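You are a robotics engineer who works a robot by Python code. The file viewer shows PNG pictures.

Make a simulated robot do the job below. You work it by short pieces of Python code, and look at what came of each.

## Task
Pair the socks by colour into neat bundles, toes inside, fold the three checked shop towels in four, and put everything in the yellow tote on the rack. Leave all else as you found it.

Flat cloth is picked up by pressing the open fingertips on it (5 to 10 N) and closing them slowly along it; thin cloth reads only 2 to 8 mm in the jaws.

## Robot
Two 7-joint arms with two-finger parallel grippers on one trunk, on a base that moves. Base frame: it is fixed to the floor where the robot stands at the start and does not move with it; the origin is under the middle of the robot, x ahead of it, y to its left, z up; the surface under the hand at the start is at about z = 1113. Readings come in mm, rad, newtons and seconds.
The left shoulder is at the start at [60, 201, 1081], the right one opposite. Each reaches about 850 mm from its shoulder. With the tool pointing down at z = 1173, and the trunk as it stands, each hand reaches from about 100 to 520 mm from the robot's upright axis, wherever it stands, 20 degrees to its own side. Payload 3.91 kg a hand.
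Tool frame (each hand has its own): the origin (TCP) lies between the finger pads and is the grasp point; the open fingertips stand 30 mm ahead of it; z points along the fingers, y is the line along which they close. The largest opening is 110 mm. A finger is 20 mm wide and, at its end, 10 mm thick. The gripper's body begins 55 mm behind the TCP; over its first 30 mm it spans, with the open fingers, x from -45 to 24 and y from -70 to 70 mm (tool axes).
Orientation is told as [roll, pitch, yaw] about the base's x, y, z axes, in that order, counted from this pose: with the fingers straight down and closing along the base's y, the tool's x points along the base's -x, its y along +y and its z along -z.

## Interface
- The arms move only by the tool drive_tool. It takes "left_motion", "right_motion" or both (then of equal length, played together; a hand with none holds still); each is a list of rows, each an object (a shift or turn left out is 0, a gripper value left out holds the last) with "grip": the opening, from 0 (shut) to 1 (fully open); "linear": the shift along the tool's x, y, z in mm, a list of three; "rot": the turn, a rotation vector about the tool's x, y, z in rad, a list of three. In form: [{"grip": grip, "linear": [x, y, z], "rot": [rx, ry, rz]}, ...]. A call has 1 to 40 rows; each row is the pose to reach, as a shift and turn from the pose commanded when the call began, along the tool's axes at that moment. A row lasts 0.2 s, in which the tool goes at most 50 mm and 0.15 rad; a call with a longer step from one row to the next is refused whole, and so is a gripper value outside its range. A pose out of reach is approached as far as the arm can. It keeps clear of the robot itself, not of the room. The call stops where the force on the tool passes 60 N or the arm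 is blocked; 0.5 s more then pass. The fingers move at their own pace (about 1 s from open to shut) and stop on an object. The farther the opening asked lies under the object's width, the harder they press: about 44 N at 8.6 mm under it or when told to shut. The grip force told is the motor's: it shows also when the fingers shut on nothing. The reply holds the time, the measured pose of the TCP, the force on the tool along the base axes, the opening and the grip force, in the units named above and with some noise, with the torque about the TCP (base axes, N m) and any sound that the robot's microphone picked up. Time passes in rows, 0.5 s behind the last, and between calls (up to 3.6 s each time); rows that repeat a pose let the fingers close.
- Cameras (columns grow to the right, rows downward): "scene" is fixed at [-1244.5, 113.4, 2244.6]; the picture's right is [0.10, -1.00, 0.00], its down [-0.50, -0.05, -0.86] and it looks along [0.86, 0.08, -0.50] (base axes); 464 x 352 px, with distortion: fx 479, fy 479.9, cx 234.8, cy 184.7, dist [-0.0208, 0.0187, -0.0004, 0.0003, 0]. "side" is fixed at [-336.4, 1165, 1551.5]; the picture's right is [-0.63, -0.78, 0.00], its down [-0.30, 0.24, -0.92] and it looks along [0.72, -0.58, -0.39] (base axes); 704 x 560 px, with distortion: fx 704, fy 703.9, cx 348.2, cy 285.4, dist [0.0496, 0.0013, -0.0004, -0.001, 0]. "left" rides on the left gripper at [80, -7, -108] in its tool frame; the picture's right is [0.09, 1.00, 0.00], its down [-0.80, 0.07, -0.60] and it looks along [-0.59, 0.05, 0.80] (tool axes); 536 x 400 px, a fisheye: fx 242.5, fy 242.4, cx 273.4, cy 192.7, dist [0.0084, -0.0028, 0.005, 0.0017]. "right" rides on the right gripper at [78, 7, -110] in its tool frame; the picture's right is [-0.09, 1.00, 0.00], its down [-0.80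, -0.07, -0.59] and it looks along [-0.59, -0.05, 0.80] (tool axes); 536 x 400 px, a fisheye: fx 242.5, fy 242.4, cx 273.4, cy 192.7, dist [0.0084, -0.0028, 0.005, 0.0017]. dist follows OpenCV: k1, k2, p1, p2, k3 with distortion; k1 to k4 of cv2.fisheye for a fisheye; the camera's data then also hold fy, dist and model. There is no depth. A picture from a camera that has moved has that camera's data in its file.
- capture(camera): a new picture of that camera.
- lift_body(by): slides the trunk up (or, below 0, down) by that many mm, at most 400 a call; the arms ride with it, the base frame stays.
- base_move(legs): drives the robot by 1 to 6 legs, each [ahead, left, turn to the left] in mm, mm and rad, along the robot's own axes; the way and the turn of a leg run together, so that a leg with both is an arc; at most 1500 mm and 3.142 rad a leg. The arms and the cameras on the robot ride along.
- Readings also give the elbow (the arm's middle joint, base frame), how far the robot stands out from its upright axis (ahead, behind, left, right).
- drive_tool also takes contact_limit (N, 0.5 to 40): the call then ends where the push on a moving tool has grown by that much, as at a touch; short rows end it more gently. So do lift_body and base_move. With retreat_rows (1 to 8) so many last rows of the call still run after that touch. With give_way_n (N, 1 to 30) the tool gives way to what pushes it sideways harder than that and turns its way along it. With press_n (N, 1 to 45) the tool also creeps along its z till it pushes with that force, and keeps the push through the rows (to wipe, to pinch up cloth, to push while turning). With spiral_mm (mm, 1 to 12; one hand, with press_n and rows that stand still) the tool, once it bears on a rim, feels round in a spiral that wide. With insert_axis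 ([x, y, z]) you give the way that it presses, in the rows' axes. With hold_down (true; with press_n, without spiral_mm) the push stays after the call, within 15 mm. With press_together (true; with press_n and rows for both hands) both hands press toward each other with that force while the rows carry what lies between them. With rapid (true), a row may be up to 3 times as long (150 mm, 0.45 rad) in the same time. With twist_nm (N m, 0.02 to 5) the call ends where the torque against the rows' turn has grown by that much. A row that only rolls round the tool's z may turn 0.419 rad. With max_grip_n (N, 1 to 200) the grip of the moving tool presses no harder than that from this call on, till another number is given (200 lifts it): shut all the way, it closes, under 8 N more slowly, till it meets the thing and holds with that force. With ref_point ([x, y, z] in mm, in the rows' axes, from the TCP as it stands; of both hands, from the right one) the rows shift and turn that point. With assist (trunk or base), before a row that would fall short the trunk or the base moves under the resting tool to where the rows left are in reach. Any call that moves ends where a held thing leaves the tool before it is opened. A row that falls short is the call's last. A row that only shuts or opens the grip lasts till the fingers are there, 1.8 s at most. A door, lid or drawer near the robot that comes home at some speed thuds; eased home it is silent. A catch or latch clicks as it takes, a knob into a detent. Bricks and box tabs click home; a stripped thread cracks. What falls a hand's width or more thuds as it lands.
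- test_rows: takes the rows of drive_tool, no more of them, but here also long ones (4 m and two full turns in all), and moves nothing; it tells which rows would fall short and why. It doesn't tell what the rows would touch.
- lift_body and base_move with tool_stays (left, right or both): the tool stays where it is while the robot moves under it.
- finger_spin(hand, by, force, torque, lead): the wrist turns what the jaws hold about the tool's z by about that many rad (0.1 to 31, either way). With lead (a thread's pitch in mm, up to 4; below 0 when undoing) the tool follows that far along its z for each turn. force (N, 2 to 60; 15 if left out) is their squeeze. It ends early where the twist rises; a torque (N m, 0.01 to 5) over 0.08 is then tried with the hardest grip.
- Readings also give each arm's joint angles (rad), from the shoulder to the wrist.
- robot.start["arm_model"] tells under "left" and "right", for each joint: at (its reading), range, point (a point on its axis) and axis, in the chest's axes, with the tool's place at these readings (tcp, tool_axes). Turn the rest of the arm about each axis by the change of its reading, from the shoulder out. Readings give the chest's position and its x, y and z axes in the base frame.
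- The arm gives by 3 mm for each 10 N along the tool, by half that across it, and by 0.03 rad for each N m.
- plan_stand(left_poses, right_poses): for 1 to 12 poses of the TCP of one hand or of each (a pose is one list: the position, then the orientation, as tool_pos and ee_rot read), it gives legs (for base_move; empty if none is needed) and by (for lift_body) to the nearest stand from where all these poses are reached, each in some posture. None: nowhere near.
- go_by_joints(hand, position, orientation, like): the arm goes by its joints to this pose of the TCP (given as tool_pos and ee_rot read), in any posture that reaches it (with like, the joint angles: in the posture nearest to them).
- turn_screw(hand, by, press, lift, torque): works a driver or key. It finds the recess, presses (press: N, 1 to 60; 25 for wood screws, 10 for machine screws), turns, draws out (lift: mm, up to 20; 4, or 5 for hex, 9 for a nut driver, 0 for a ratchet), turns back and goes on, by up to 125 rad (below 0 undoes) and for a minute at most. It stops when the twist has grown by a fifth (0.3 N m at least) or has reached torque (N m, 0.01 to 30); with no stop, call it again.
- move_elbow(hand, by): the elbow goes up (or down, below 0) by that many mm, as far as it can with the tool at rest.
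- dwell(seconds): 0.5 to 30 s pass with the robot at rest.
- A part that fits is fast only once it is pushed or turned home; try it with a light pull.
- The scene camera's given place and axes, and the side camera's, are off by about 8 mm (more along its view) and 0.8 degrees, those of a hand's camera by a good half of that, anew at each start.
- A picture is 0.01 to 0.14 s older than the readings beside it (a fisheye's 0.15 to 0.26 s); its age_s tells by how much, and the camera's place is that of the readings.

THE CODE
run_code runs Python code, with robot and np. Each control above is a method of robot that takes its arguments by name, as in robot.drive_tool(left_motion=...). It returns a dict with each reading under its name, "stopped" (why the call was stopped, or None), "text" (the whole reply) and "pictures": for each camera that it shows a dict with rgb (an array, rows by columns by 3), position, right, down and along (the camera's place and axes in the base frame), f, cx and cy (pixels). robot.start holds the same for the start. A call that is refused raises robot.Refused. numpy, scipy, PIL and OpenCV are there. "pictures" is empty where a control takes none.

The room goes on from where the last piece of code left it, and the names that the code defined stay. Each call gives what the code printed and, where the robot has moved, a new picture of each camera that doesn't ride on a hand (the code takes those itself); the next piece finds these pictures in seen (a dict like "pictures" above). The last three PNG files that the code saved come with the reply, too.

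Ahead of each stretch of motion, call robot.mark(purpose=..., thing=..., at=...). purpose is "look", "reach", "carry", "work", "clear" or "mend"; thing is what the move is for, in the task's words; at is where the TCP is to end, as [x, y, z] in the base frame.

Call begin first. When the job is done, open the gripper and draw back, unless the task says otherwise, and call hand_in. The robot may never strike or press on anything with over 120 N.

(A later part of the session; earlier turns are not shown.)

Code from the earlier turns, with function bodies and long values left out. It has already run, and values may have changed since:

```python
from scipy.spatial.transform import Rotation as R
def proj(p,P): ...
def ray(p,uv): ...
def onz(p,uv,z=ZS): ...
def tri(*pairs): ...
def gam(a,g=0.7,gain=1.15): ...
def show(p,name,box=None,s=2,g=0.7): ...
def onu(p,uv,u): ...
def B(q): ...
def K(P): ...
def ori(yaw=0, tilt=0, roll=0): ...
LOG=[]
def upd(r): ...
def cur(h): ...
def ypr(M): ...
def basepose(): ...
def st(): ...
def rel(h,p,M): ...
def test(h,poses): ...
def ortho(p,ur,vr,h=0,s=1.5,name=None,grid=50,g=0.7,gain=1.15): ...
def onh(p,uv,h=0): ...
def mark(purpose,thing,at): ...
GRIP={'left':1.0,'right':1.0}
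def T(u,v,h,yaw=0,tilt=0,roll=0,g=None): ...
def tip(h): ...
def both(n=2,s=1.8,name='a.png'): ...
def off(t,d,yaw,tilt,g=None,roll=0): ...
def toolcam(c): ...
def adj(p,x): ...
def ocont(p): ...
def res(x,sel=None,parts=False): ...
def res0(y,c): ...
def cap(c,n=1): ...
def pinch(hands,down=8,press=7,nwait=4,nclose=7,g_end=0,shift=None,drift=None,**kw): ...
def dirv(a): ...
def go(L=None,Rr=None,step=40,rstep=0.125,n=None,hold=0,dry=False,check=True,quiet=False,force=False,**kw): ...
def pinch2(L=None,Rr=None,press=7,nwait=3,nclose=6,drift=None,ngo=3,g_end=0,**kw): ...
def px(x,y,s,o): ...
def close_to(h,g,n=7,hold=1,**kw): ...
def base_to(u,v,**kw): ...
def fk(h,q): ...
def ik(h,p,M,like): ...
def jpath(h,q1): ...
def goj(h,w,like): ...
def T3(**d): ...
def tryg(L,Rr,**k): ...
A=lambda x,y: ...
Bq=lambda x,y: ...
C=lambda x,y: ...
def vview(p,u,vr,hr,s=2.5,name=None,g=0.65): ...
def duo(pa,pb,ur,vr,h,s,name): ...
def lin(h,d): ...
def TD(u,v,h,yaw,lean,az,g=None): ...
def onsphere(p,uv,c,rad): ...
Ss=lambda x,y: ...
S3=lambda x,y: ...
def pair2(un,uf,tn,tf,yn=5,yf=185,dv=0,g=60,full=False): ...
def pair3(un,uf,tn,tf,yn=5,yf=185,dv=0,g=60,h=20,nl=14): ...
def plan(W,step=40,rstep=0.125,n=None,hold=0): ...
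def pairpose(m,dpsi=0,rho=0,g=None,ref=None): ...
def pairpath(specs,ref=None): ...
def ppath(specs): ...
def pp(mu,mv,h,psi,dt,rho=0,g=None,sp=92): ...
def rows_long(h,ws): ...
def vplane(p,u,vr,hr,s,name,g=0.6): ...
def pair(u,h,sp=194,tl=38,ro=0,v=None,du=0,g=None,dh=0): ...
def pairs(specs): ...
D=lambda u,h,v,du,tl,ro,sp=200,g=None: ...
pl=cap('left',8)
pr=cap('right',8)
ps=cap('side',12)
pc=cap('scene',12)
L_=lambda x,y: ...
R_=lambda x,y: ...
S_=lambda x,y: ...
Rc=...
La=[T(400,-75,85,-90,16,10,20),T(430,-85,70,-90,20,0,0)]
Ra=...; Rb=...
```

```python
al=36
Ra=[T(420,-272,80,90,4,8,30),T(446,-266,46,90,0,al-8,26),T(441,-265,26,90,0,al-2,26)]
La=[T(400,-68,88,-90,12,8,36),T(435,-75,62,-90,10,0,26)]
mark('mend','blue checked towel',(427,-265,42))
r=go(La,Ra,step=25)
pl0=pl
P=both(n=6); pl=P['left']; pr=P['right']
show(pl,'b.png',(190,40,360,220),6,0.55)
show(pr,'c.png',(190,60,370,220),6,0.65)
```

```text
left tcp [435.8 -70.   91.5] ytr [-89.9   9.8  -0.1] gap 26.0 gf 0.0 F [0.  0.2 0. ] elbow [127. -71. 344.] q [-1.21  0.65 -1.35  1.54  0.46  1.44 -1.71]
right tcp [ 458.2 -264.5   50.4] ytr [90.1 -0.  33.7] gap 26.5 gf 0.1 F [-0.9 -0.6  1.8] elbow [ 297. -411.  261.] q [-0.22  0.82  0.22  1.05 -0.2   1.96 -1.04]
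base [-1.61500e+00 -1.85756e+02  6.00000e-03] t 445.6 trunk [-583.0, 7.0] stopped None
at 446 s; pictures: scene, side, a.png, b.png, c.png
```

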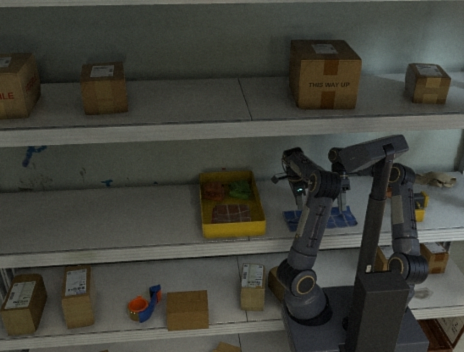

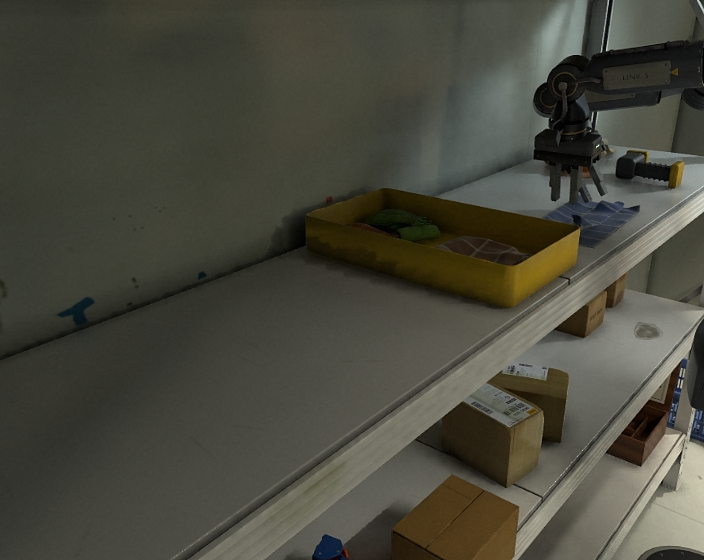

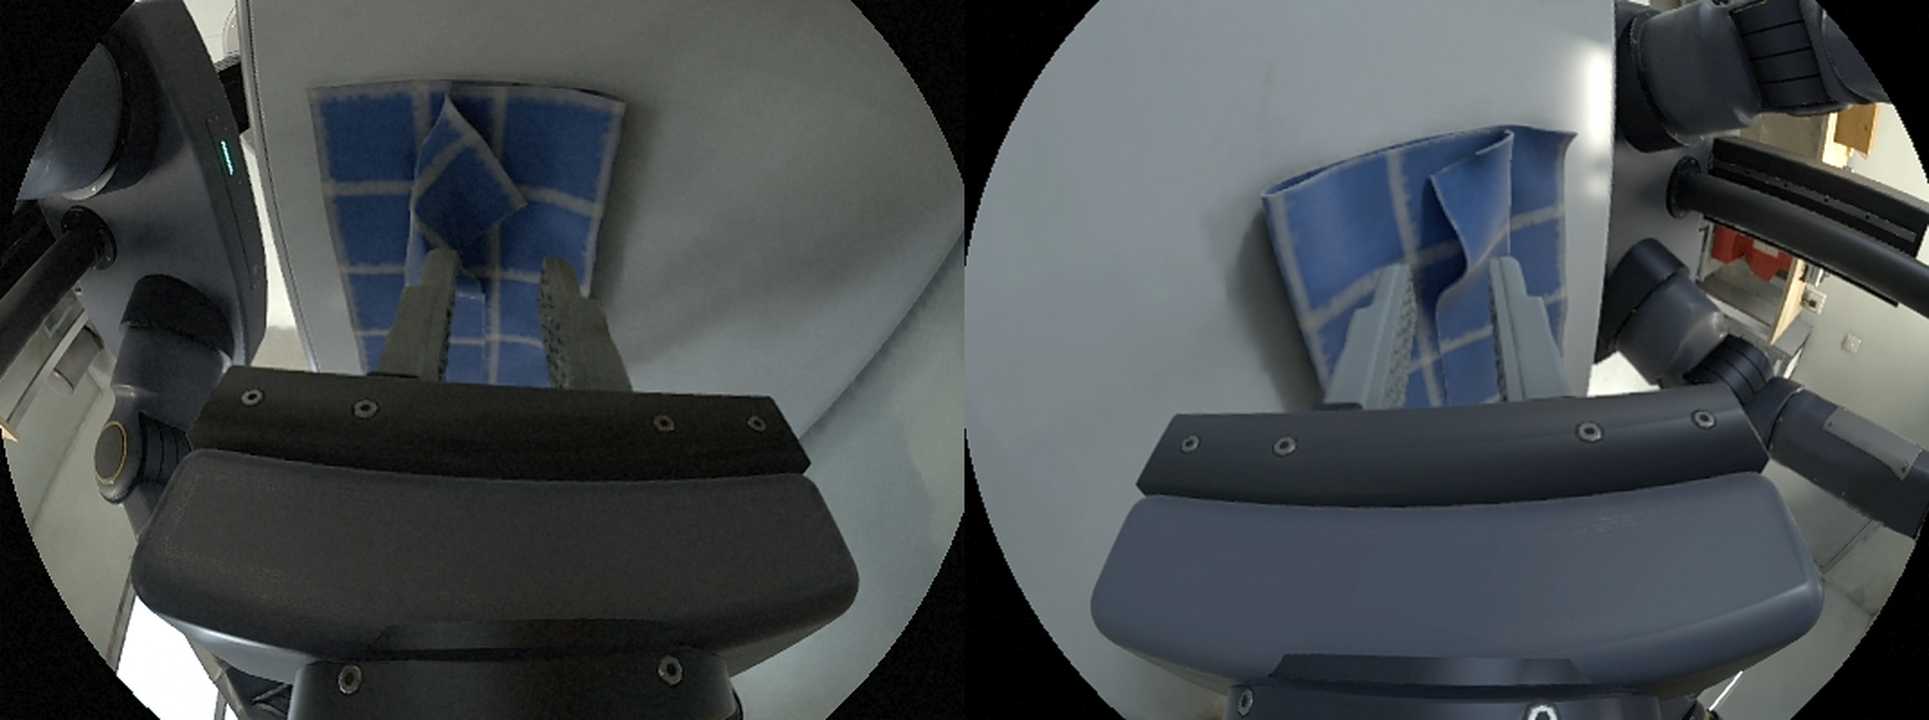

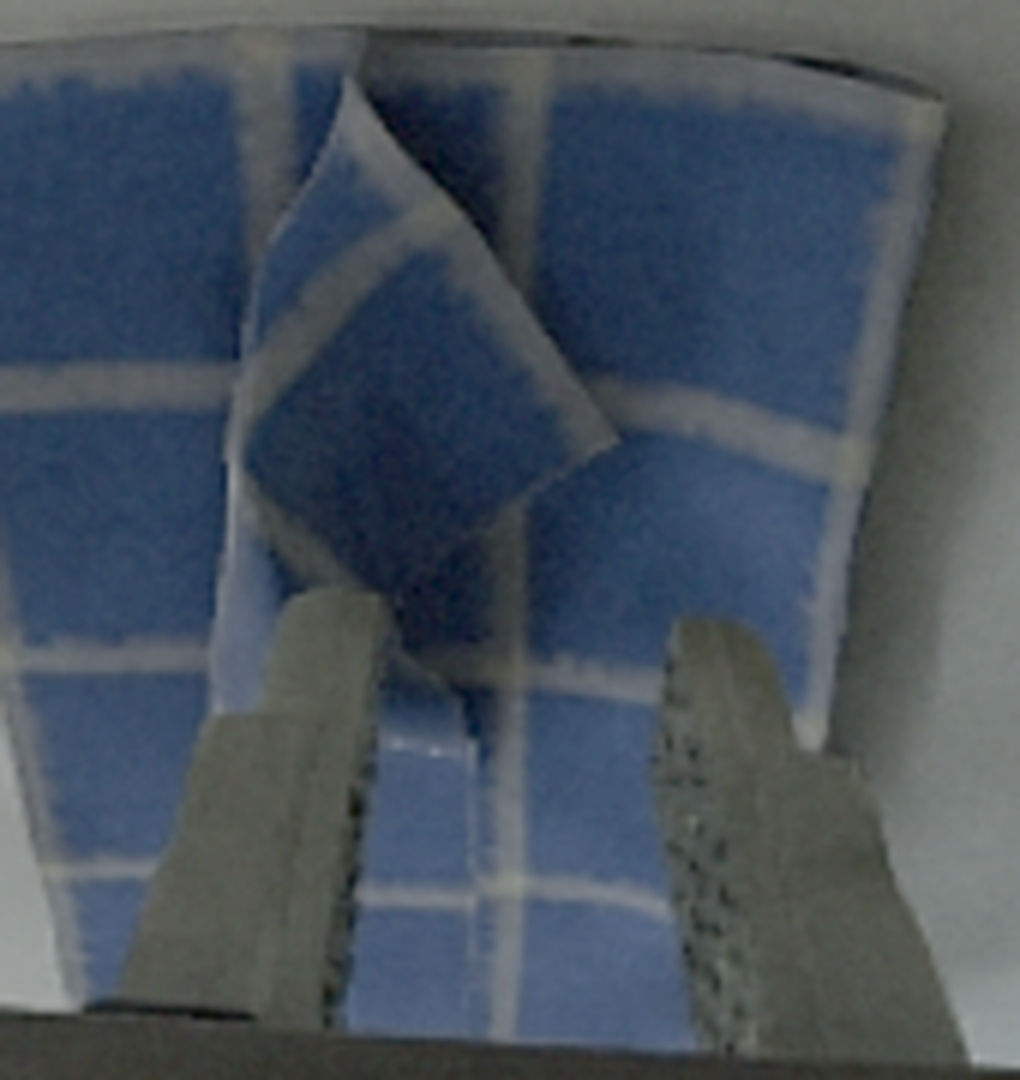

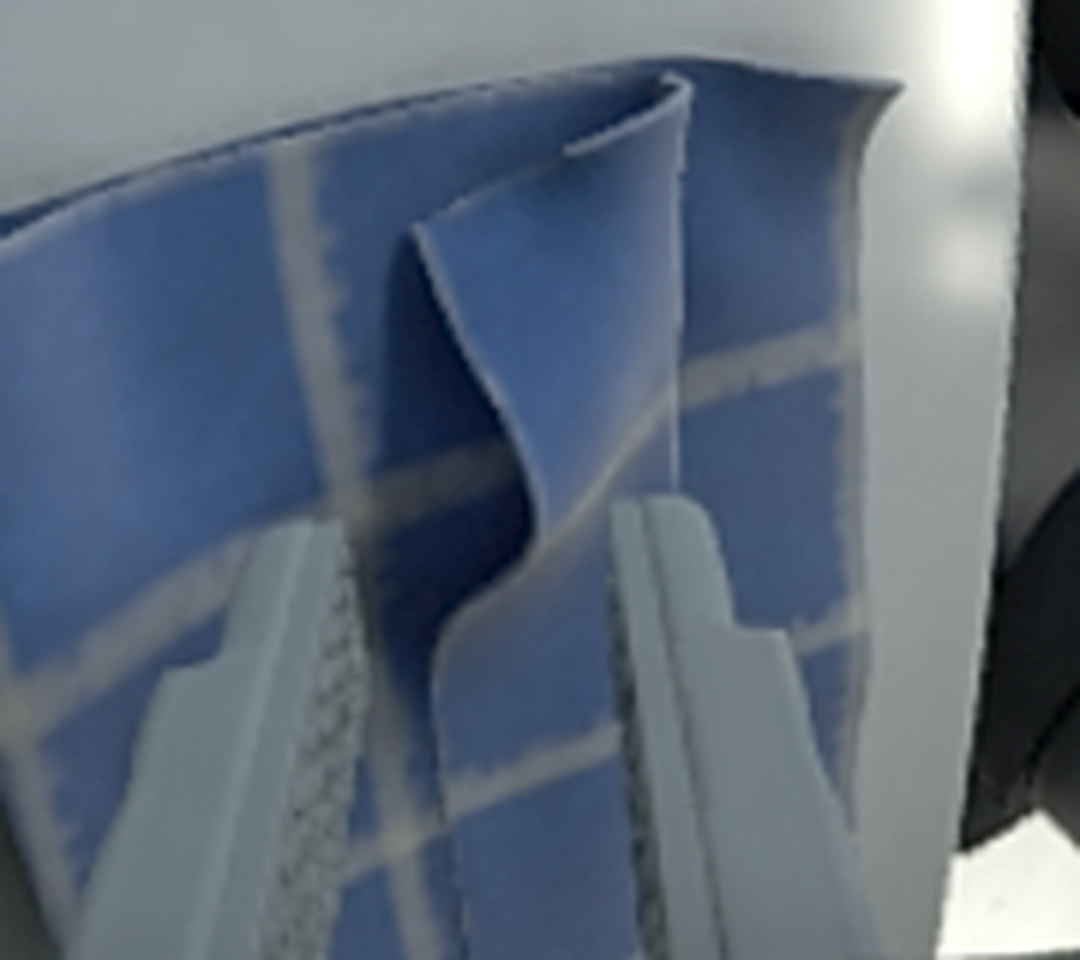

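```python
L0=lambda x,y:(pl0,px(x,y,6,(215,35))); L1=lambda x,y:(pl,px(x,y,6,(190,40)))
pr0=R_(0,0)[0]
o=T3(corner=[L0(622,395),L1(622,440)],sideS1=[L0(545,228),L1(462,210)],foldL=[L0(485,100),L1(352,80)],x11=[L0(352,432),L1(238,455)],mid=[L0(512,470),L1(510,503)],far=[L0(892,147),L1(945,103)])
print([np.round(onh(pr,px(540,545,6,(190,60)),h)[0]) for h in (15,20,25,30)])
print([np.round(onh(pr,px(415,228,6,(190,60)),h)[0]) for h in (5,10,15,20)])
```

```text
corner [450. -75.   2.] [0. 0.]
sideS1 [425. -41.   7.] [0.6 0.6]
foldL [410. -23.   7.] [1.2 1.2]
x11 [396. -77.  12.] [0.5 0.5]
mid [435. -93.  -4.] [1.8 1.8]
far [482. -17.  12.] [0.5 0.5]
[array([ 427., -261.,   15.]), array([ 430., -264.,   20.]), array([ 433., -267.,   25.]), array([ 436., -270.,   30.])]
[array([ 434., -300.,    5.]), array([ 436., -302.,   10.]), array([ 439., -303.,   15.]), array([ 442., -304.,   20.])]
at 446 s; pictures: none, as the robot has not moved
```

```python
Rb=[T(426,-266,18.5,90,0,36,26),T(409,-266,19,90,0,36,26)]
p0,M0=cur('right')
def rowsof(h,ws):
    p0,M0=cur(h); out=[]
    for p,M,g in ws:
        d=dict(linear=[float(x) for x in M0.T@(p-p0)],rot=[float(x) for x in R.from_matrix(M0.T@M).as_rotvec()])
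        if g is not None: d['grip']=float(g)
        out.append(d)
    return out
def run(L=None,Rr=None,**kw):
    rows={}
    if L: rows['left_motion']=rowsof('left',L)
    if Rr: rows['right_motion']=rowsof('right',Rr)
    t=robot.test_rows(**rows)['text']
    if 'every row is in reach' not in t or 'short' in t: print('NOT RUN:',t); raise RuntimeError('reach')
    r=upd(robot.drive_tool(**rows,**kw)); LOG.append(r['text'])
    for k in rows:
        gs=[x['grip'] for x in rows[k] if 'grip' in x]
        if gs: GRIP[k[:-7]]=gs[-1]
    if r['stopped']: print('STOPPED',r['stopped'])
    st(); print('tips',{k[:-7]:np.round(tip(k[:-7]),1) for k in rows}); return r
ws=[T(434,-266,21,90,0,35,26),T(426,-266,18.5,90,0,36,26),T(417,-266,18.5,90,0,36,26),T(409,-266,19.5,90,0,36,26),
    T(409,-266,19.5,90,0,36,20),T(409.5,-266,19.5,90,0,36,13),T(411,-266,19,90,0,35,6),T(412,-266,19,90,0,34,0),T(413,-266,19,90,0,34,0)]
r=run(Rr=ws)
P=both(n=4)
show(P['right'],'c.png',(170,40,390,220),5,0.65)
```

```text
left tcp [435.8 -70.1  91.5] ytr [-89.9   9.8  -0.1] gap 26.0 gf 0.1 F [ 0.1 -0.   0. ] elbow [127. -71. 344.] q [-1.21  0.65 -1.35  1.54  0.46  1.44 -1.71]
right tcp [ 429.8 -266.4   44.4] ytr [90.1 -0.  34. ] gap 1.8 gf 36.4 F [-1.1 -0.6  1.8] elbow [ 280. -424.  276.] q [-0.22  0.74  0.23  1.21 -0.18  1.88 -1.01]
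base [-1.61500e+00 -1.85756e+02  6.00000e-03] t 448.4 trunk [-583.0, 7.0] stopped None
tips {'right': array([ 413. , -266.4,   19.5])}
at 448 s; pictures: scene, side, a.png, c.png
```

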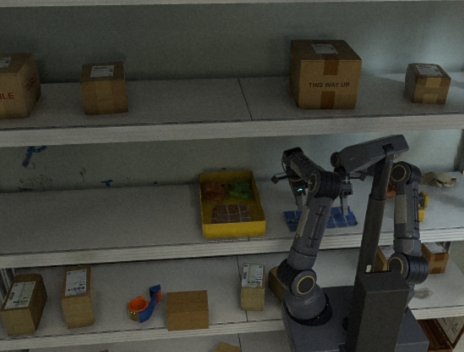

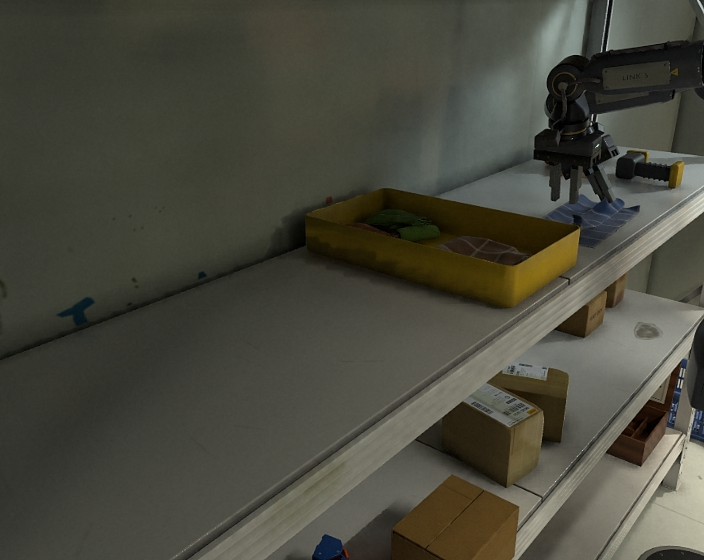

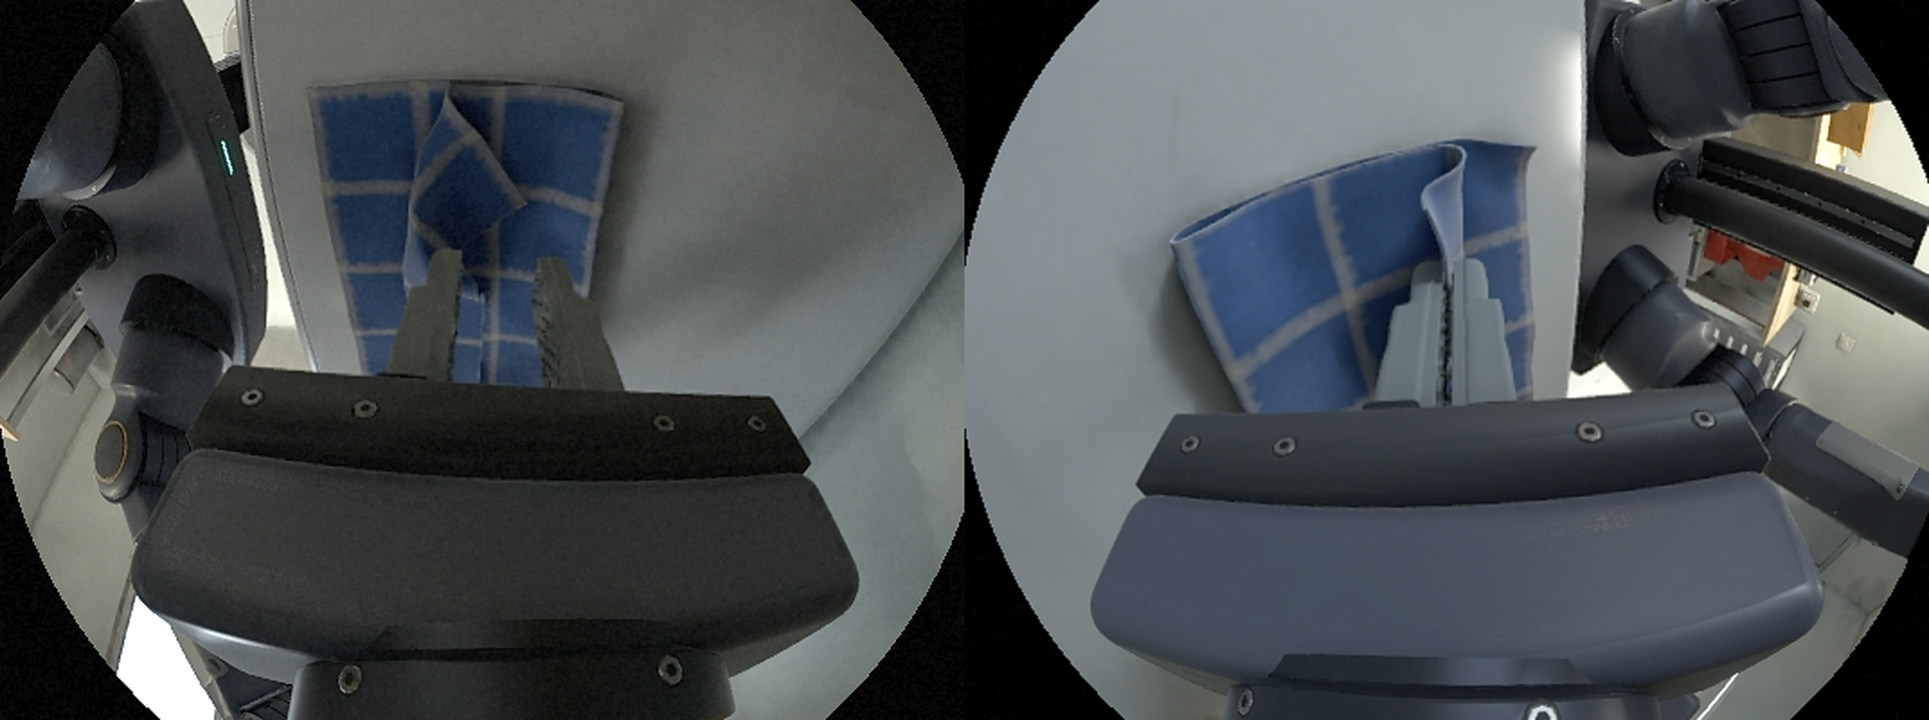

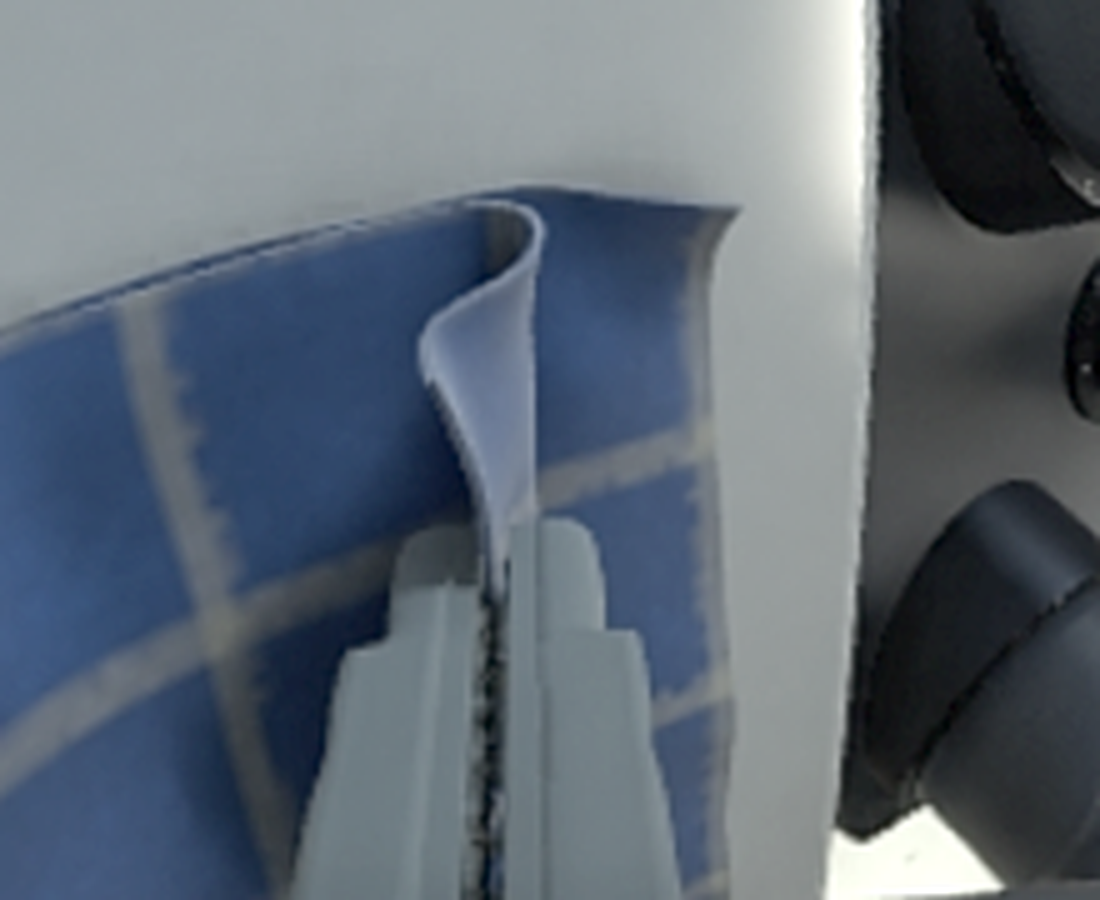

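```python
Rc=[T(408,-267,28,90,0,20,0),T(396,-268,33,90,0,0,0),T(383,-269,30,90,0,-18,0),T(375,-269,22,90,0,-30,0)]
print(tryg(None,Rc,step=12))
mark('mend','blue checked towel',(360,-269,48))
r=go(None,Rc,step=12)
P=both(n=4)
show(cap('side',10),'c.png',(535,170,660,255),10,0.6)
duo(P['left'],P['right'],(300,560),(-360,0),3,2.4,'b.png')
```

```text
OK
left tcp [436.  -70.3  91.3] ytr [-89.9   9.8  -0.1] gap 26.0 gf 0.0 F [0.1 0.1 0.5] elbow [129. -71. 343.] q [-1.21  0.66 -1.34  1.53  0.46  1.44 -1.71]
right tcp [ 359.8 -268.4   47.5] ytr [ 90.1  -0.2 -29.8] gap 1.8 gf 36.4 F [-1.1 -0.6  1.6] elbow [  75. -491.  346.] q [-0.44  0.06  0.3   2.16 -0.82  0.9  -0.41]
base [-1.61500e+00 -1.85756e+02  6.00000e-03] t 451.3 trunk [-583.0, 7.0] stopped None
at 451 s; pictures: scene, side, a.png, c.png, b.png
```

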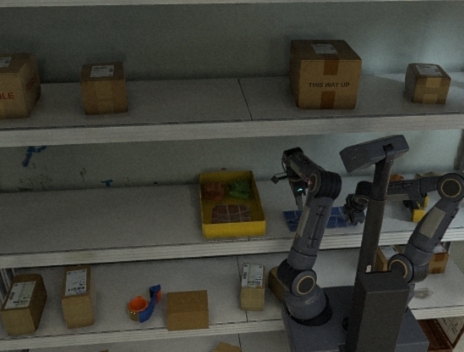

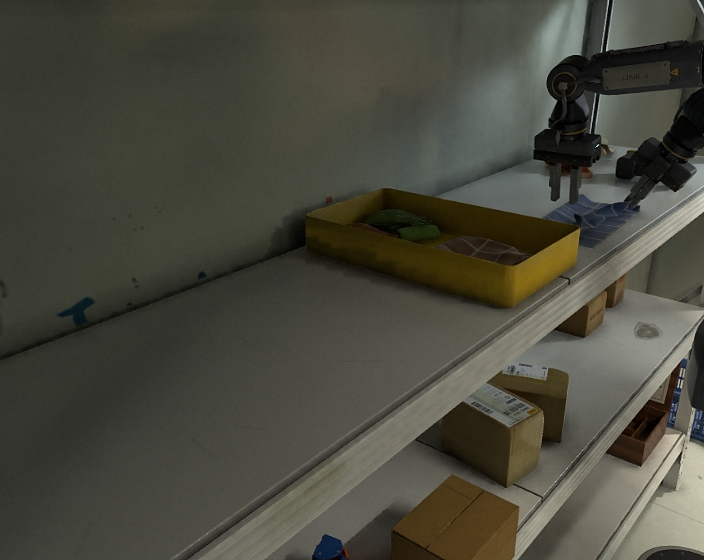

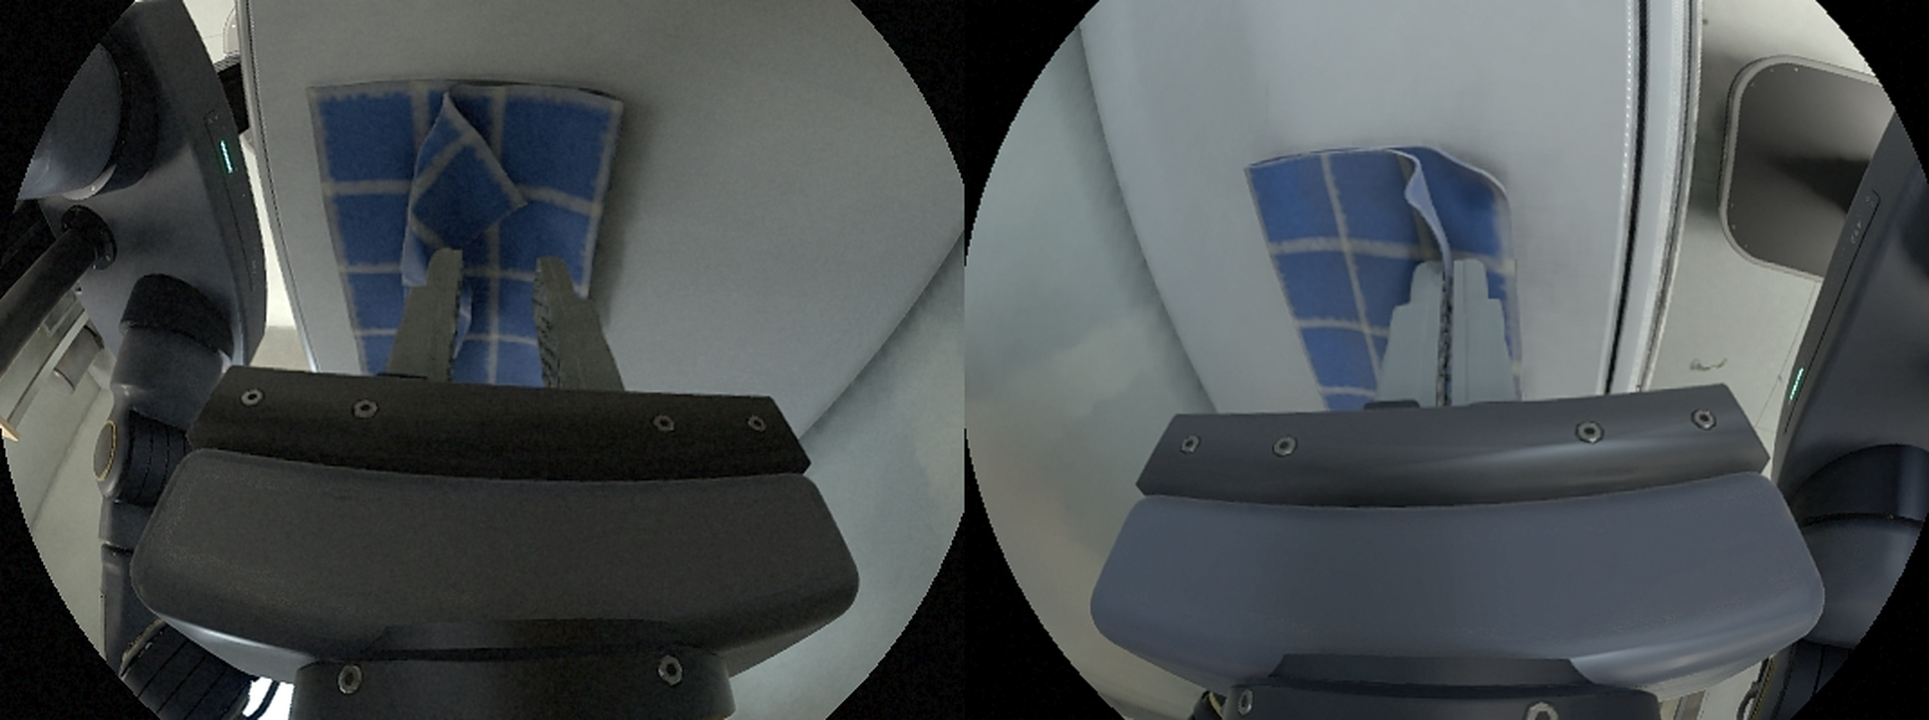

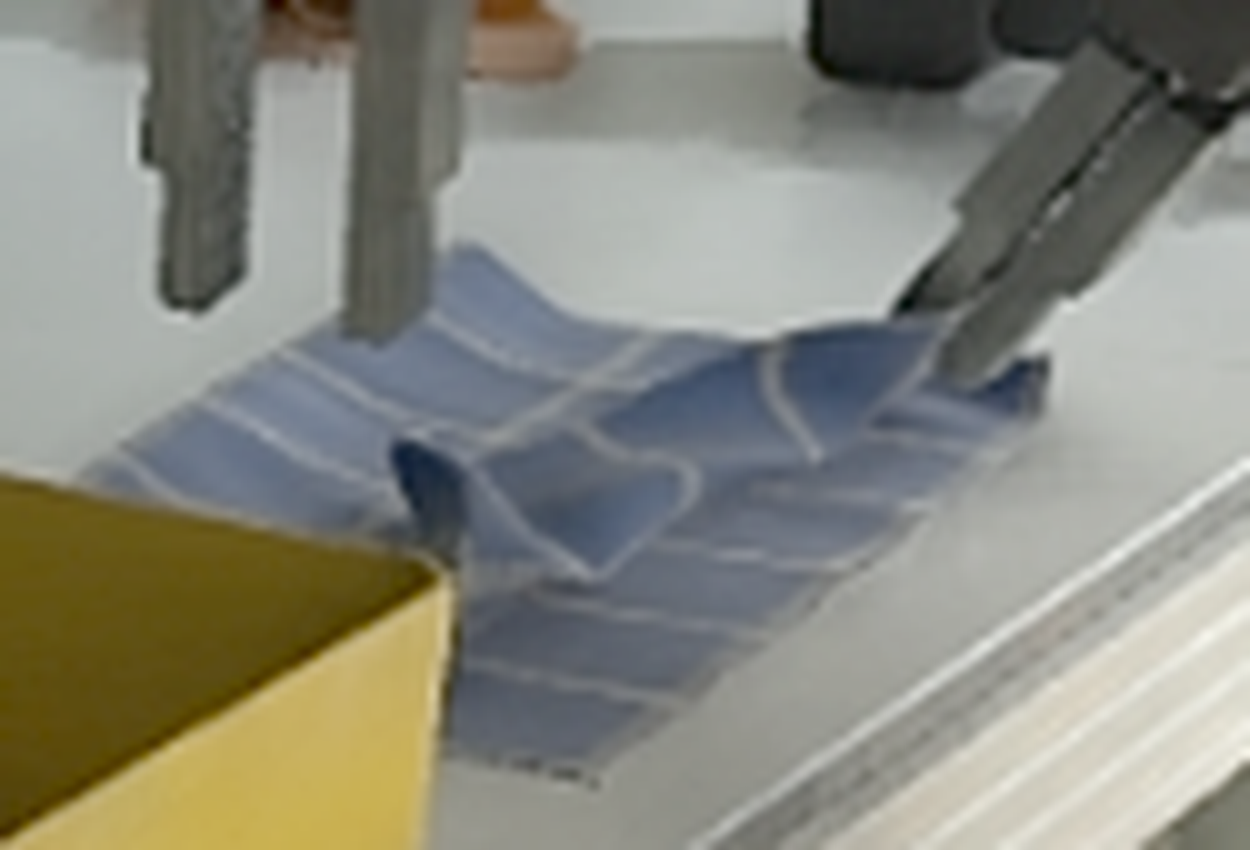

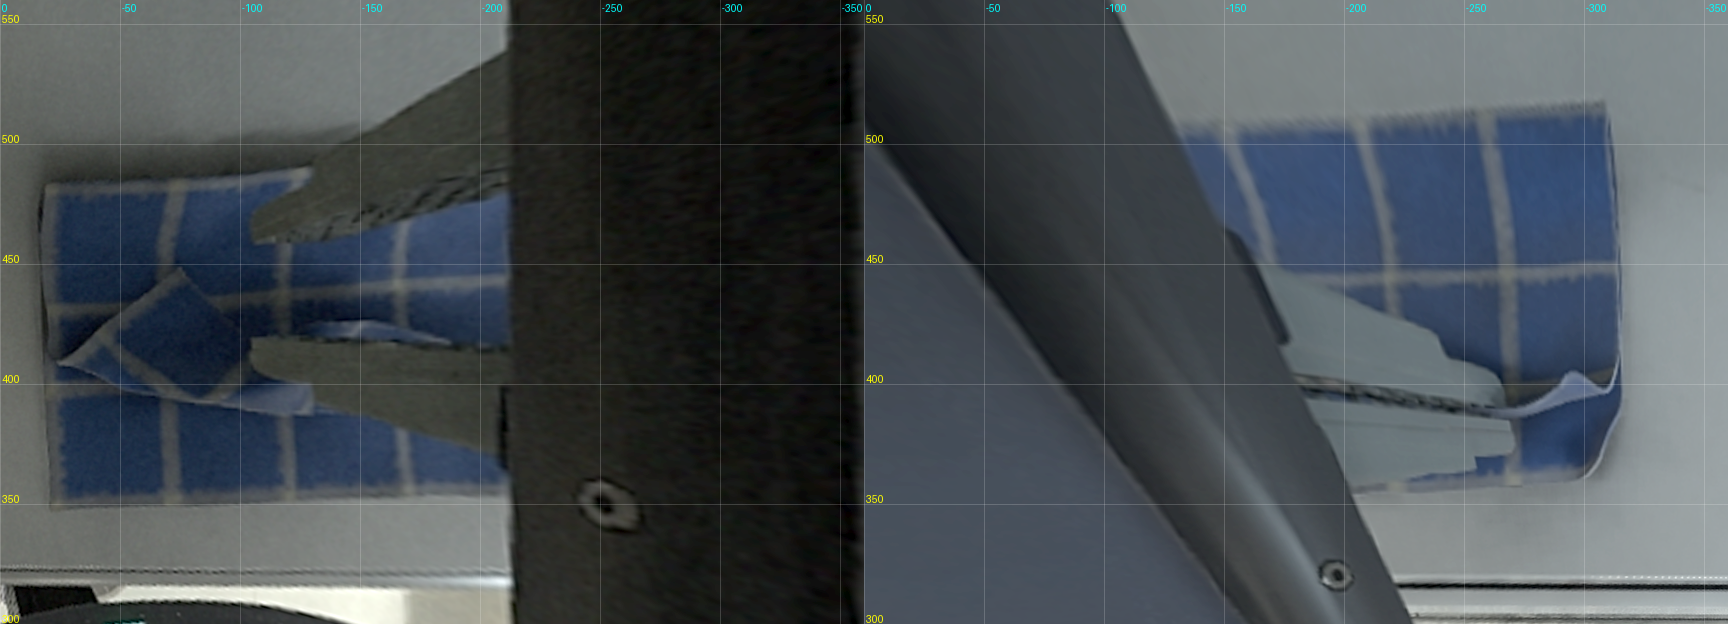

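```python
def TF_(u,v,h,tilt,roll,g):
    """left hand, yaw -90, pose given by the inner tip edge of the far (+u) finger"""
    M=ori(-90,tilt,roll); y=M[:,1]*np.sign(M[0,1]); c=np.array([u,v,h])-y*g/2
    return T(*c,-90,tilt,roll,g)
Lp=[TF_(445,-135,55,9,-8,44),TF_(438,-162,32,8,-12,50),TF_(433,-165,10,6,-12,50),TF_(418,-156,8,2,-12,50),TF_(402,-140,8,0,-8,50)]
print(tryg(Lp,None,step=14))
mark('mend','blue checked towel',(381,-140,41))
r=go(Lp,None,step=14)
P=both(n=4)
show(cap('side',10),'c.png',(535,170,660,255),10,0.6)
show(P['left'],'b.png',(160,30,400,220),5,0.55)
```

```text
OK
left tcp [ 381.  -140.3   40.8] ytr [-90.3   0.2  -8.3] gap 49.9 gf 0.0 F [ 0.  -0.3  0.1] elbow [ 108. -133.  323.] q [-1.36  0.83 -1.3   1.64  0.47  1.46 -1.56]
right tcp [ 359.8 -269.2   47.6] ytr [ 90.1  -0.2 -29.8] gap 1.8 gf 36.1 F [-1.1 -0.5  1.3] elbow [  76. -492.  346.] q [-0.44  0.06  0.29  2.16 -0.82  0.9  -0.41]
base [-1.61500e+00 -1.85756e+02  6.00000e-03] t 454.9 trunk [-583.0, 7.0] stopped None
at 455 s; pictures: scene, side, a.png, c.png, b.png
```

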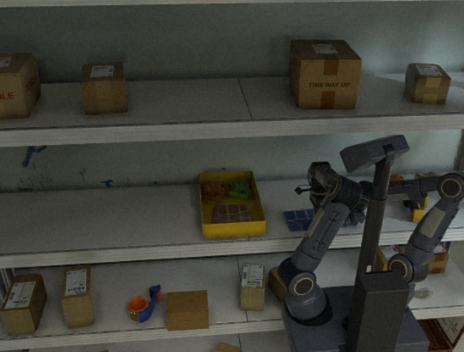

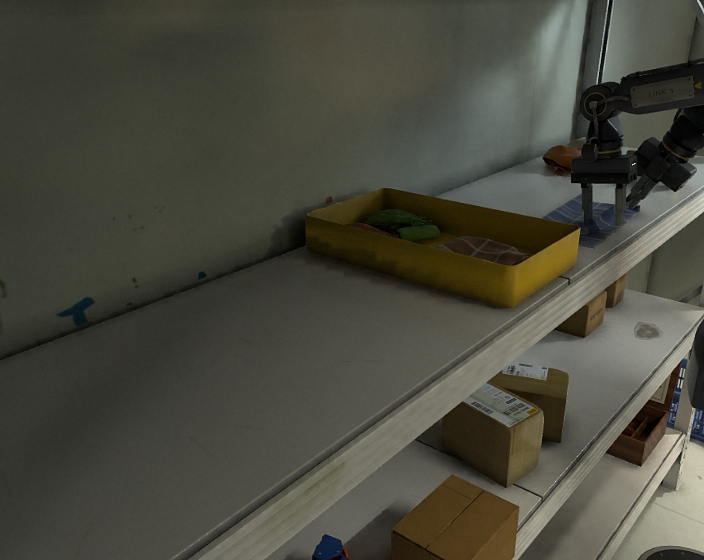

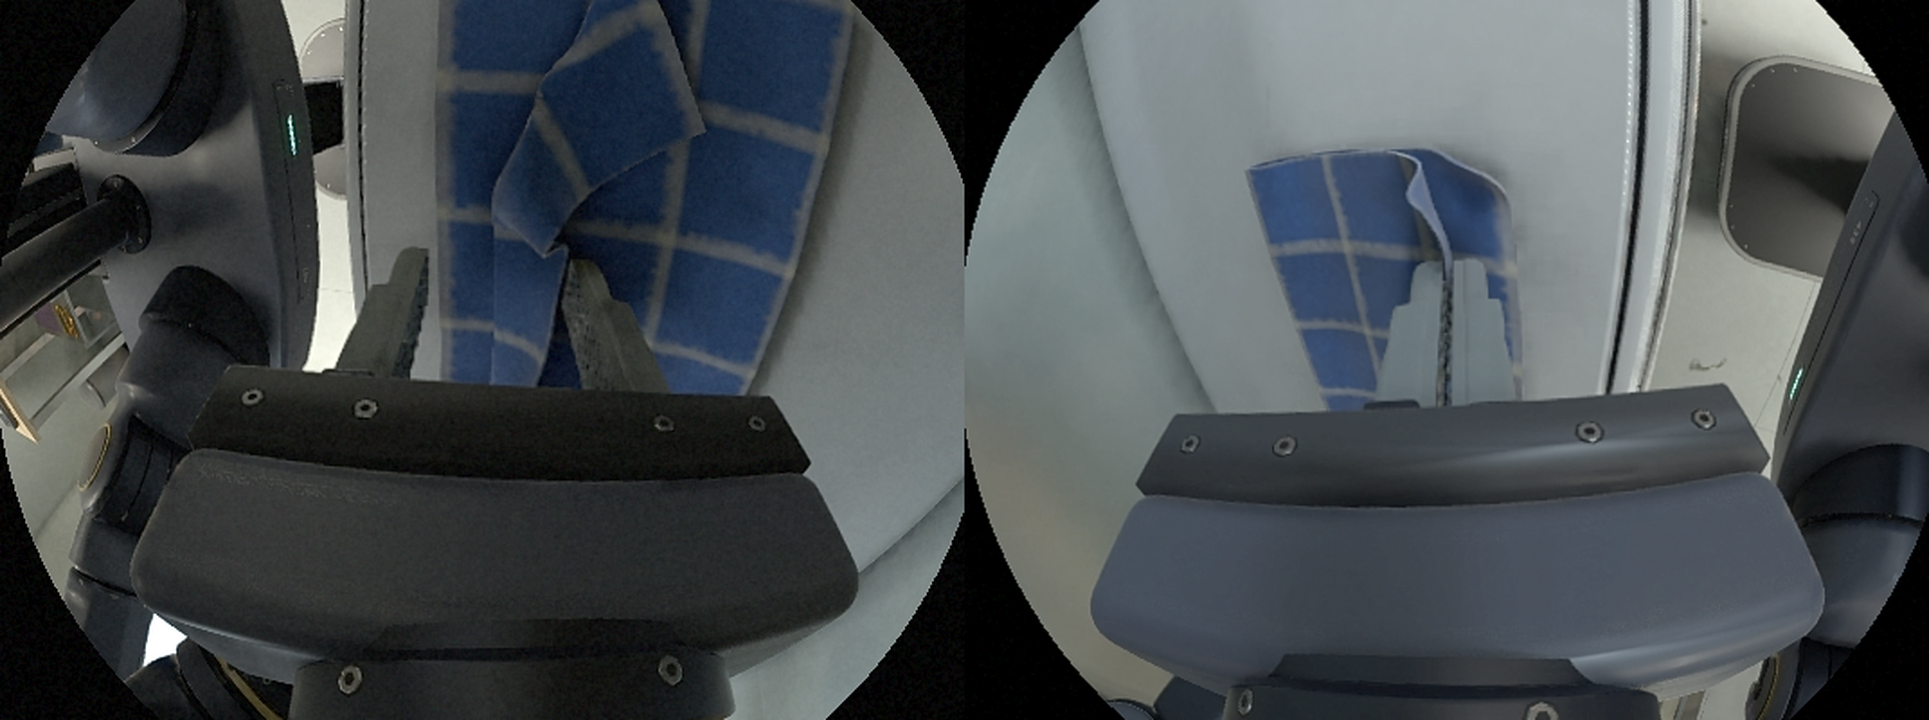

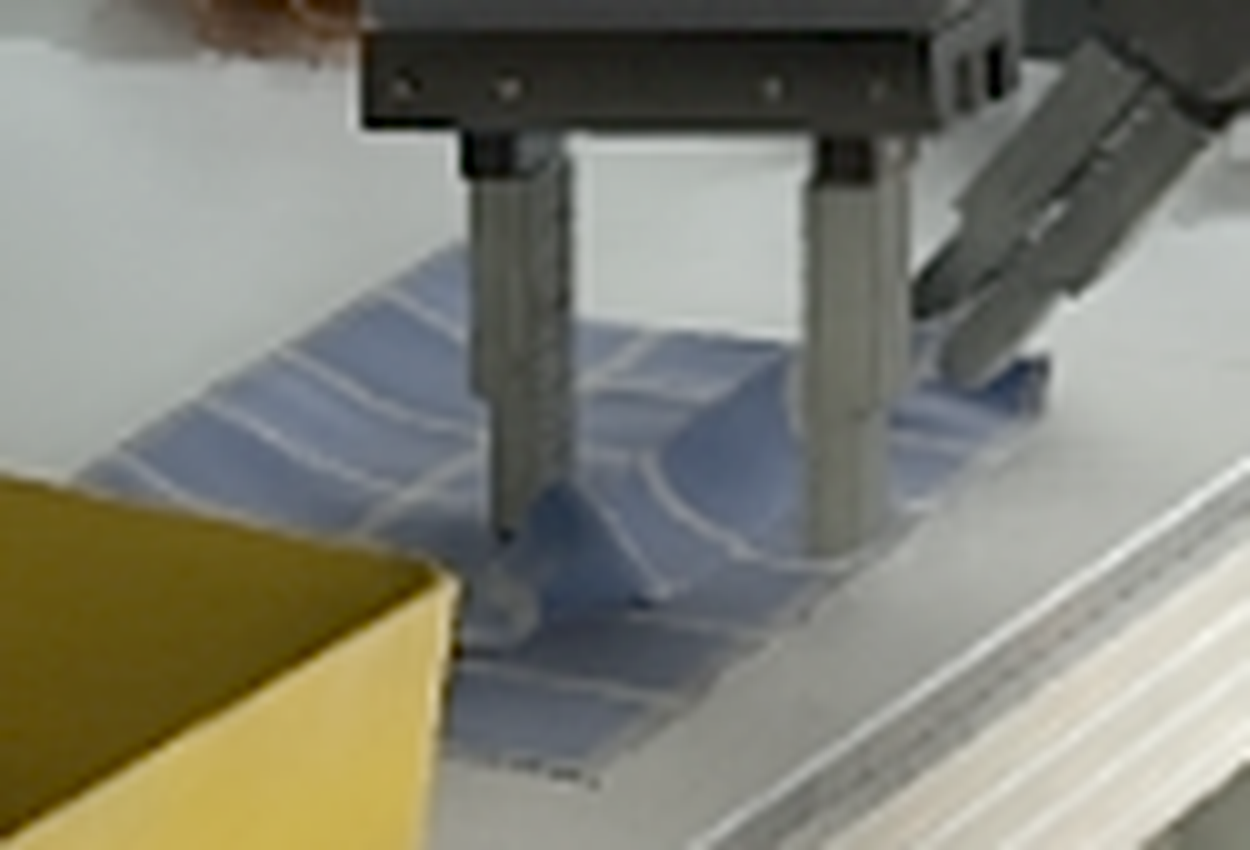

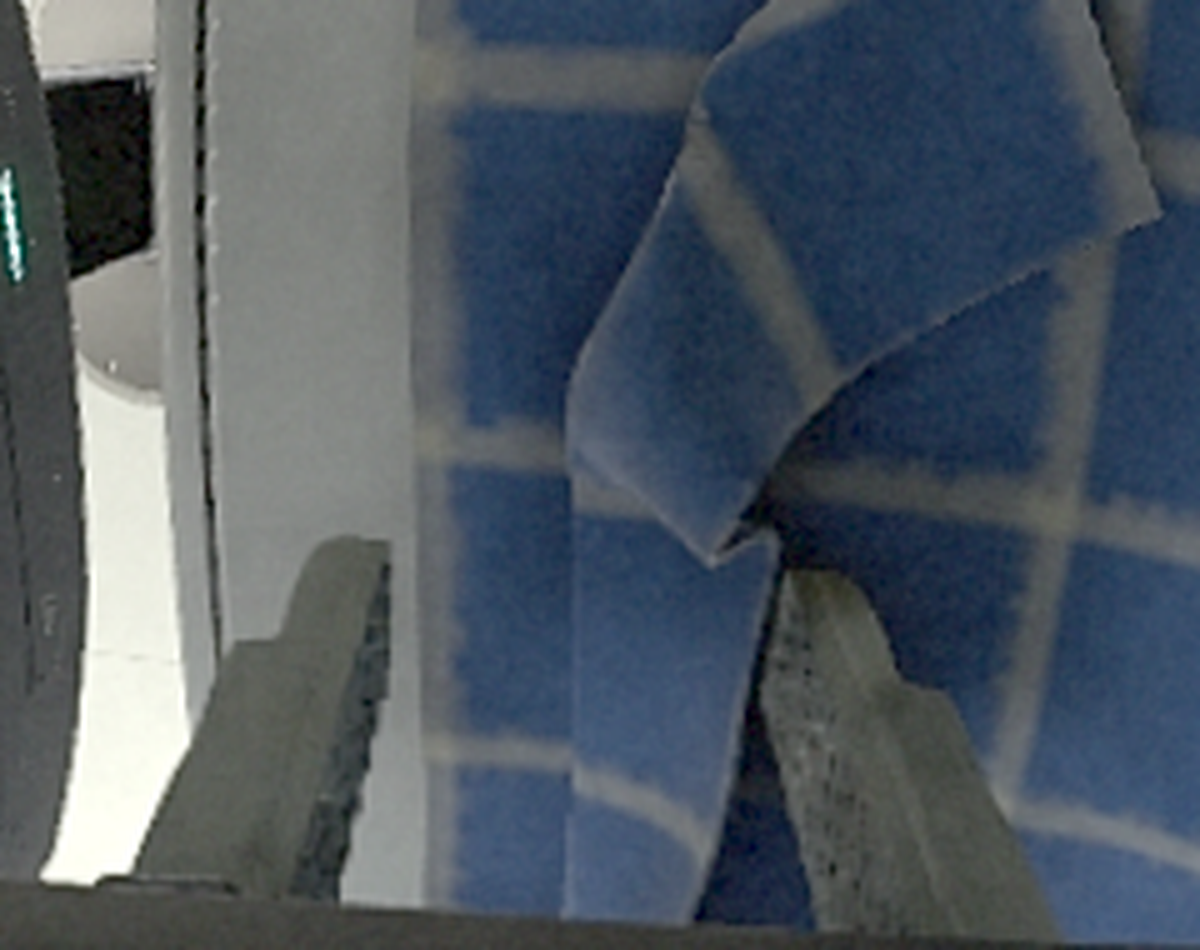

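```python
pl=cap('left',8); ps=cap('side',12)
ortho(pl,(330,510),(-220,-20),h=4,s=5,name='a.png',g=0.55)
L1=lambda x,y:(pl,px(x,y,5,(160,30))); S1=lambda x,y:(ps,px(x,y,10,(535,170)))
o=T3(peak=[L1(715,565),S1(565,482)],f2=[L1(572,455),S1(655,595)],h3=[L1(708,860),S1(645,455)],s1=[L1(832,385),S1(510,570)])
for nm,c in (('corner',L1(1160,215)),('x11',L1(700,110)),('s1',L1(832,385))):
    print(nm,[np.round(onh(*c,h=h)[0]) for h in (4,12,20,30)])
show(cap('scene',12),'b.png',(275,195,375,240),13,0.6)
```

```text
peak [ 394. -121.   28.] [2.2 2.2]
f2 [ 373. -118.   10.] [0.8 0.8]
h3 [ 398. -169.   21.] [0.2 0.2]
s1 [ 400. -104.   13.] [2.2 2.2]
corner [array([439., -76.,   4.]), array([437., -75.,  12.]), array([434., -75.,  20.]), array([430., -74.,  30.])]
x11 [array([383., -74.,   4.]), array([383., -74.,  12.]), array([384., -73.,  20.]), array([384., -73.,  30.])]
s1 [array([ 403., -106.,    4.]), array([ 403., -104.,   12.]), array([ 402., -101.,   20.]), array([401., -99.,  30.])]
at 455 s; pictures: a.png, b.png
```

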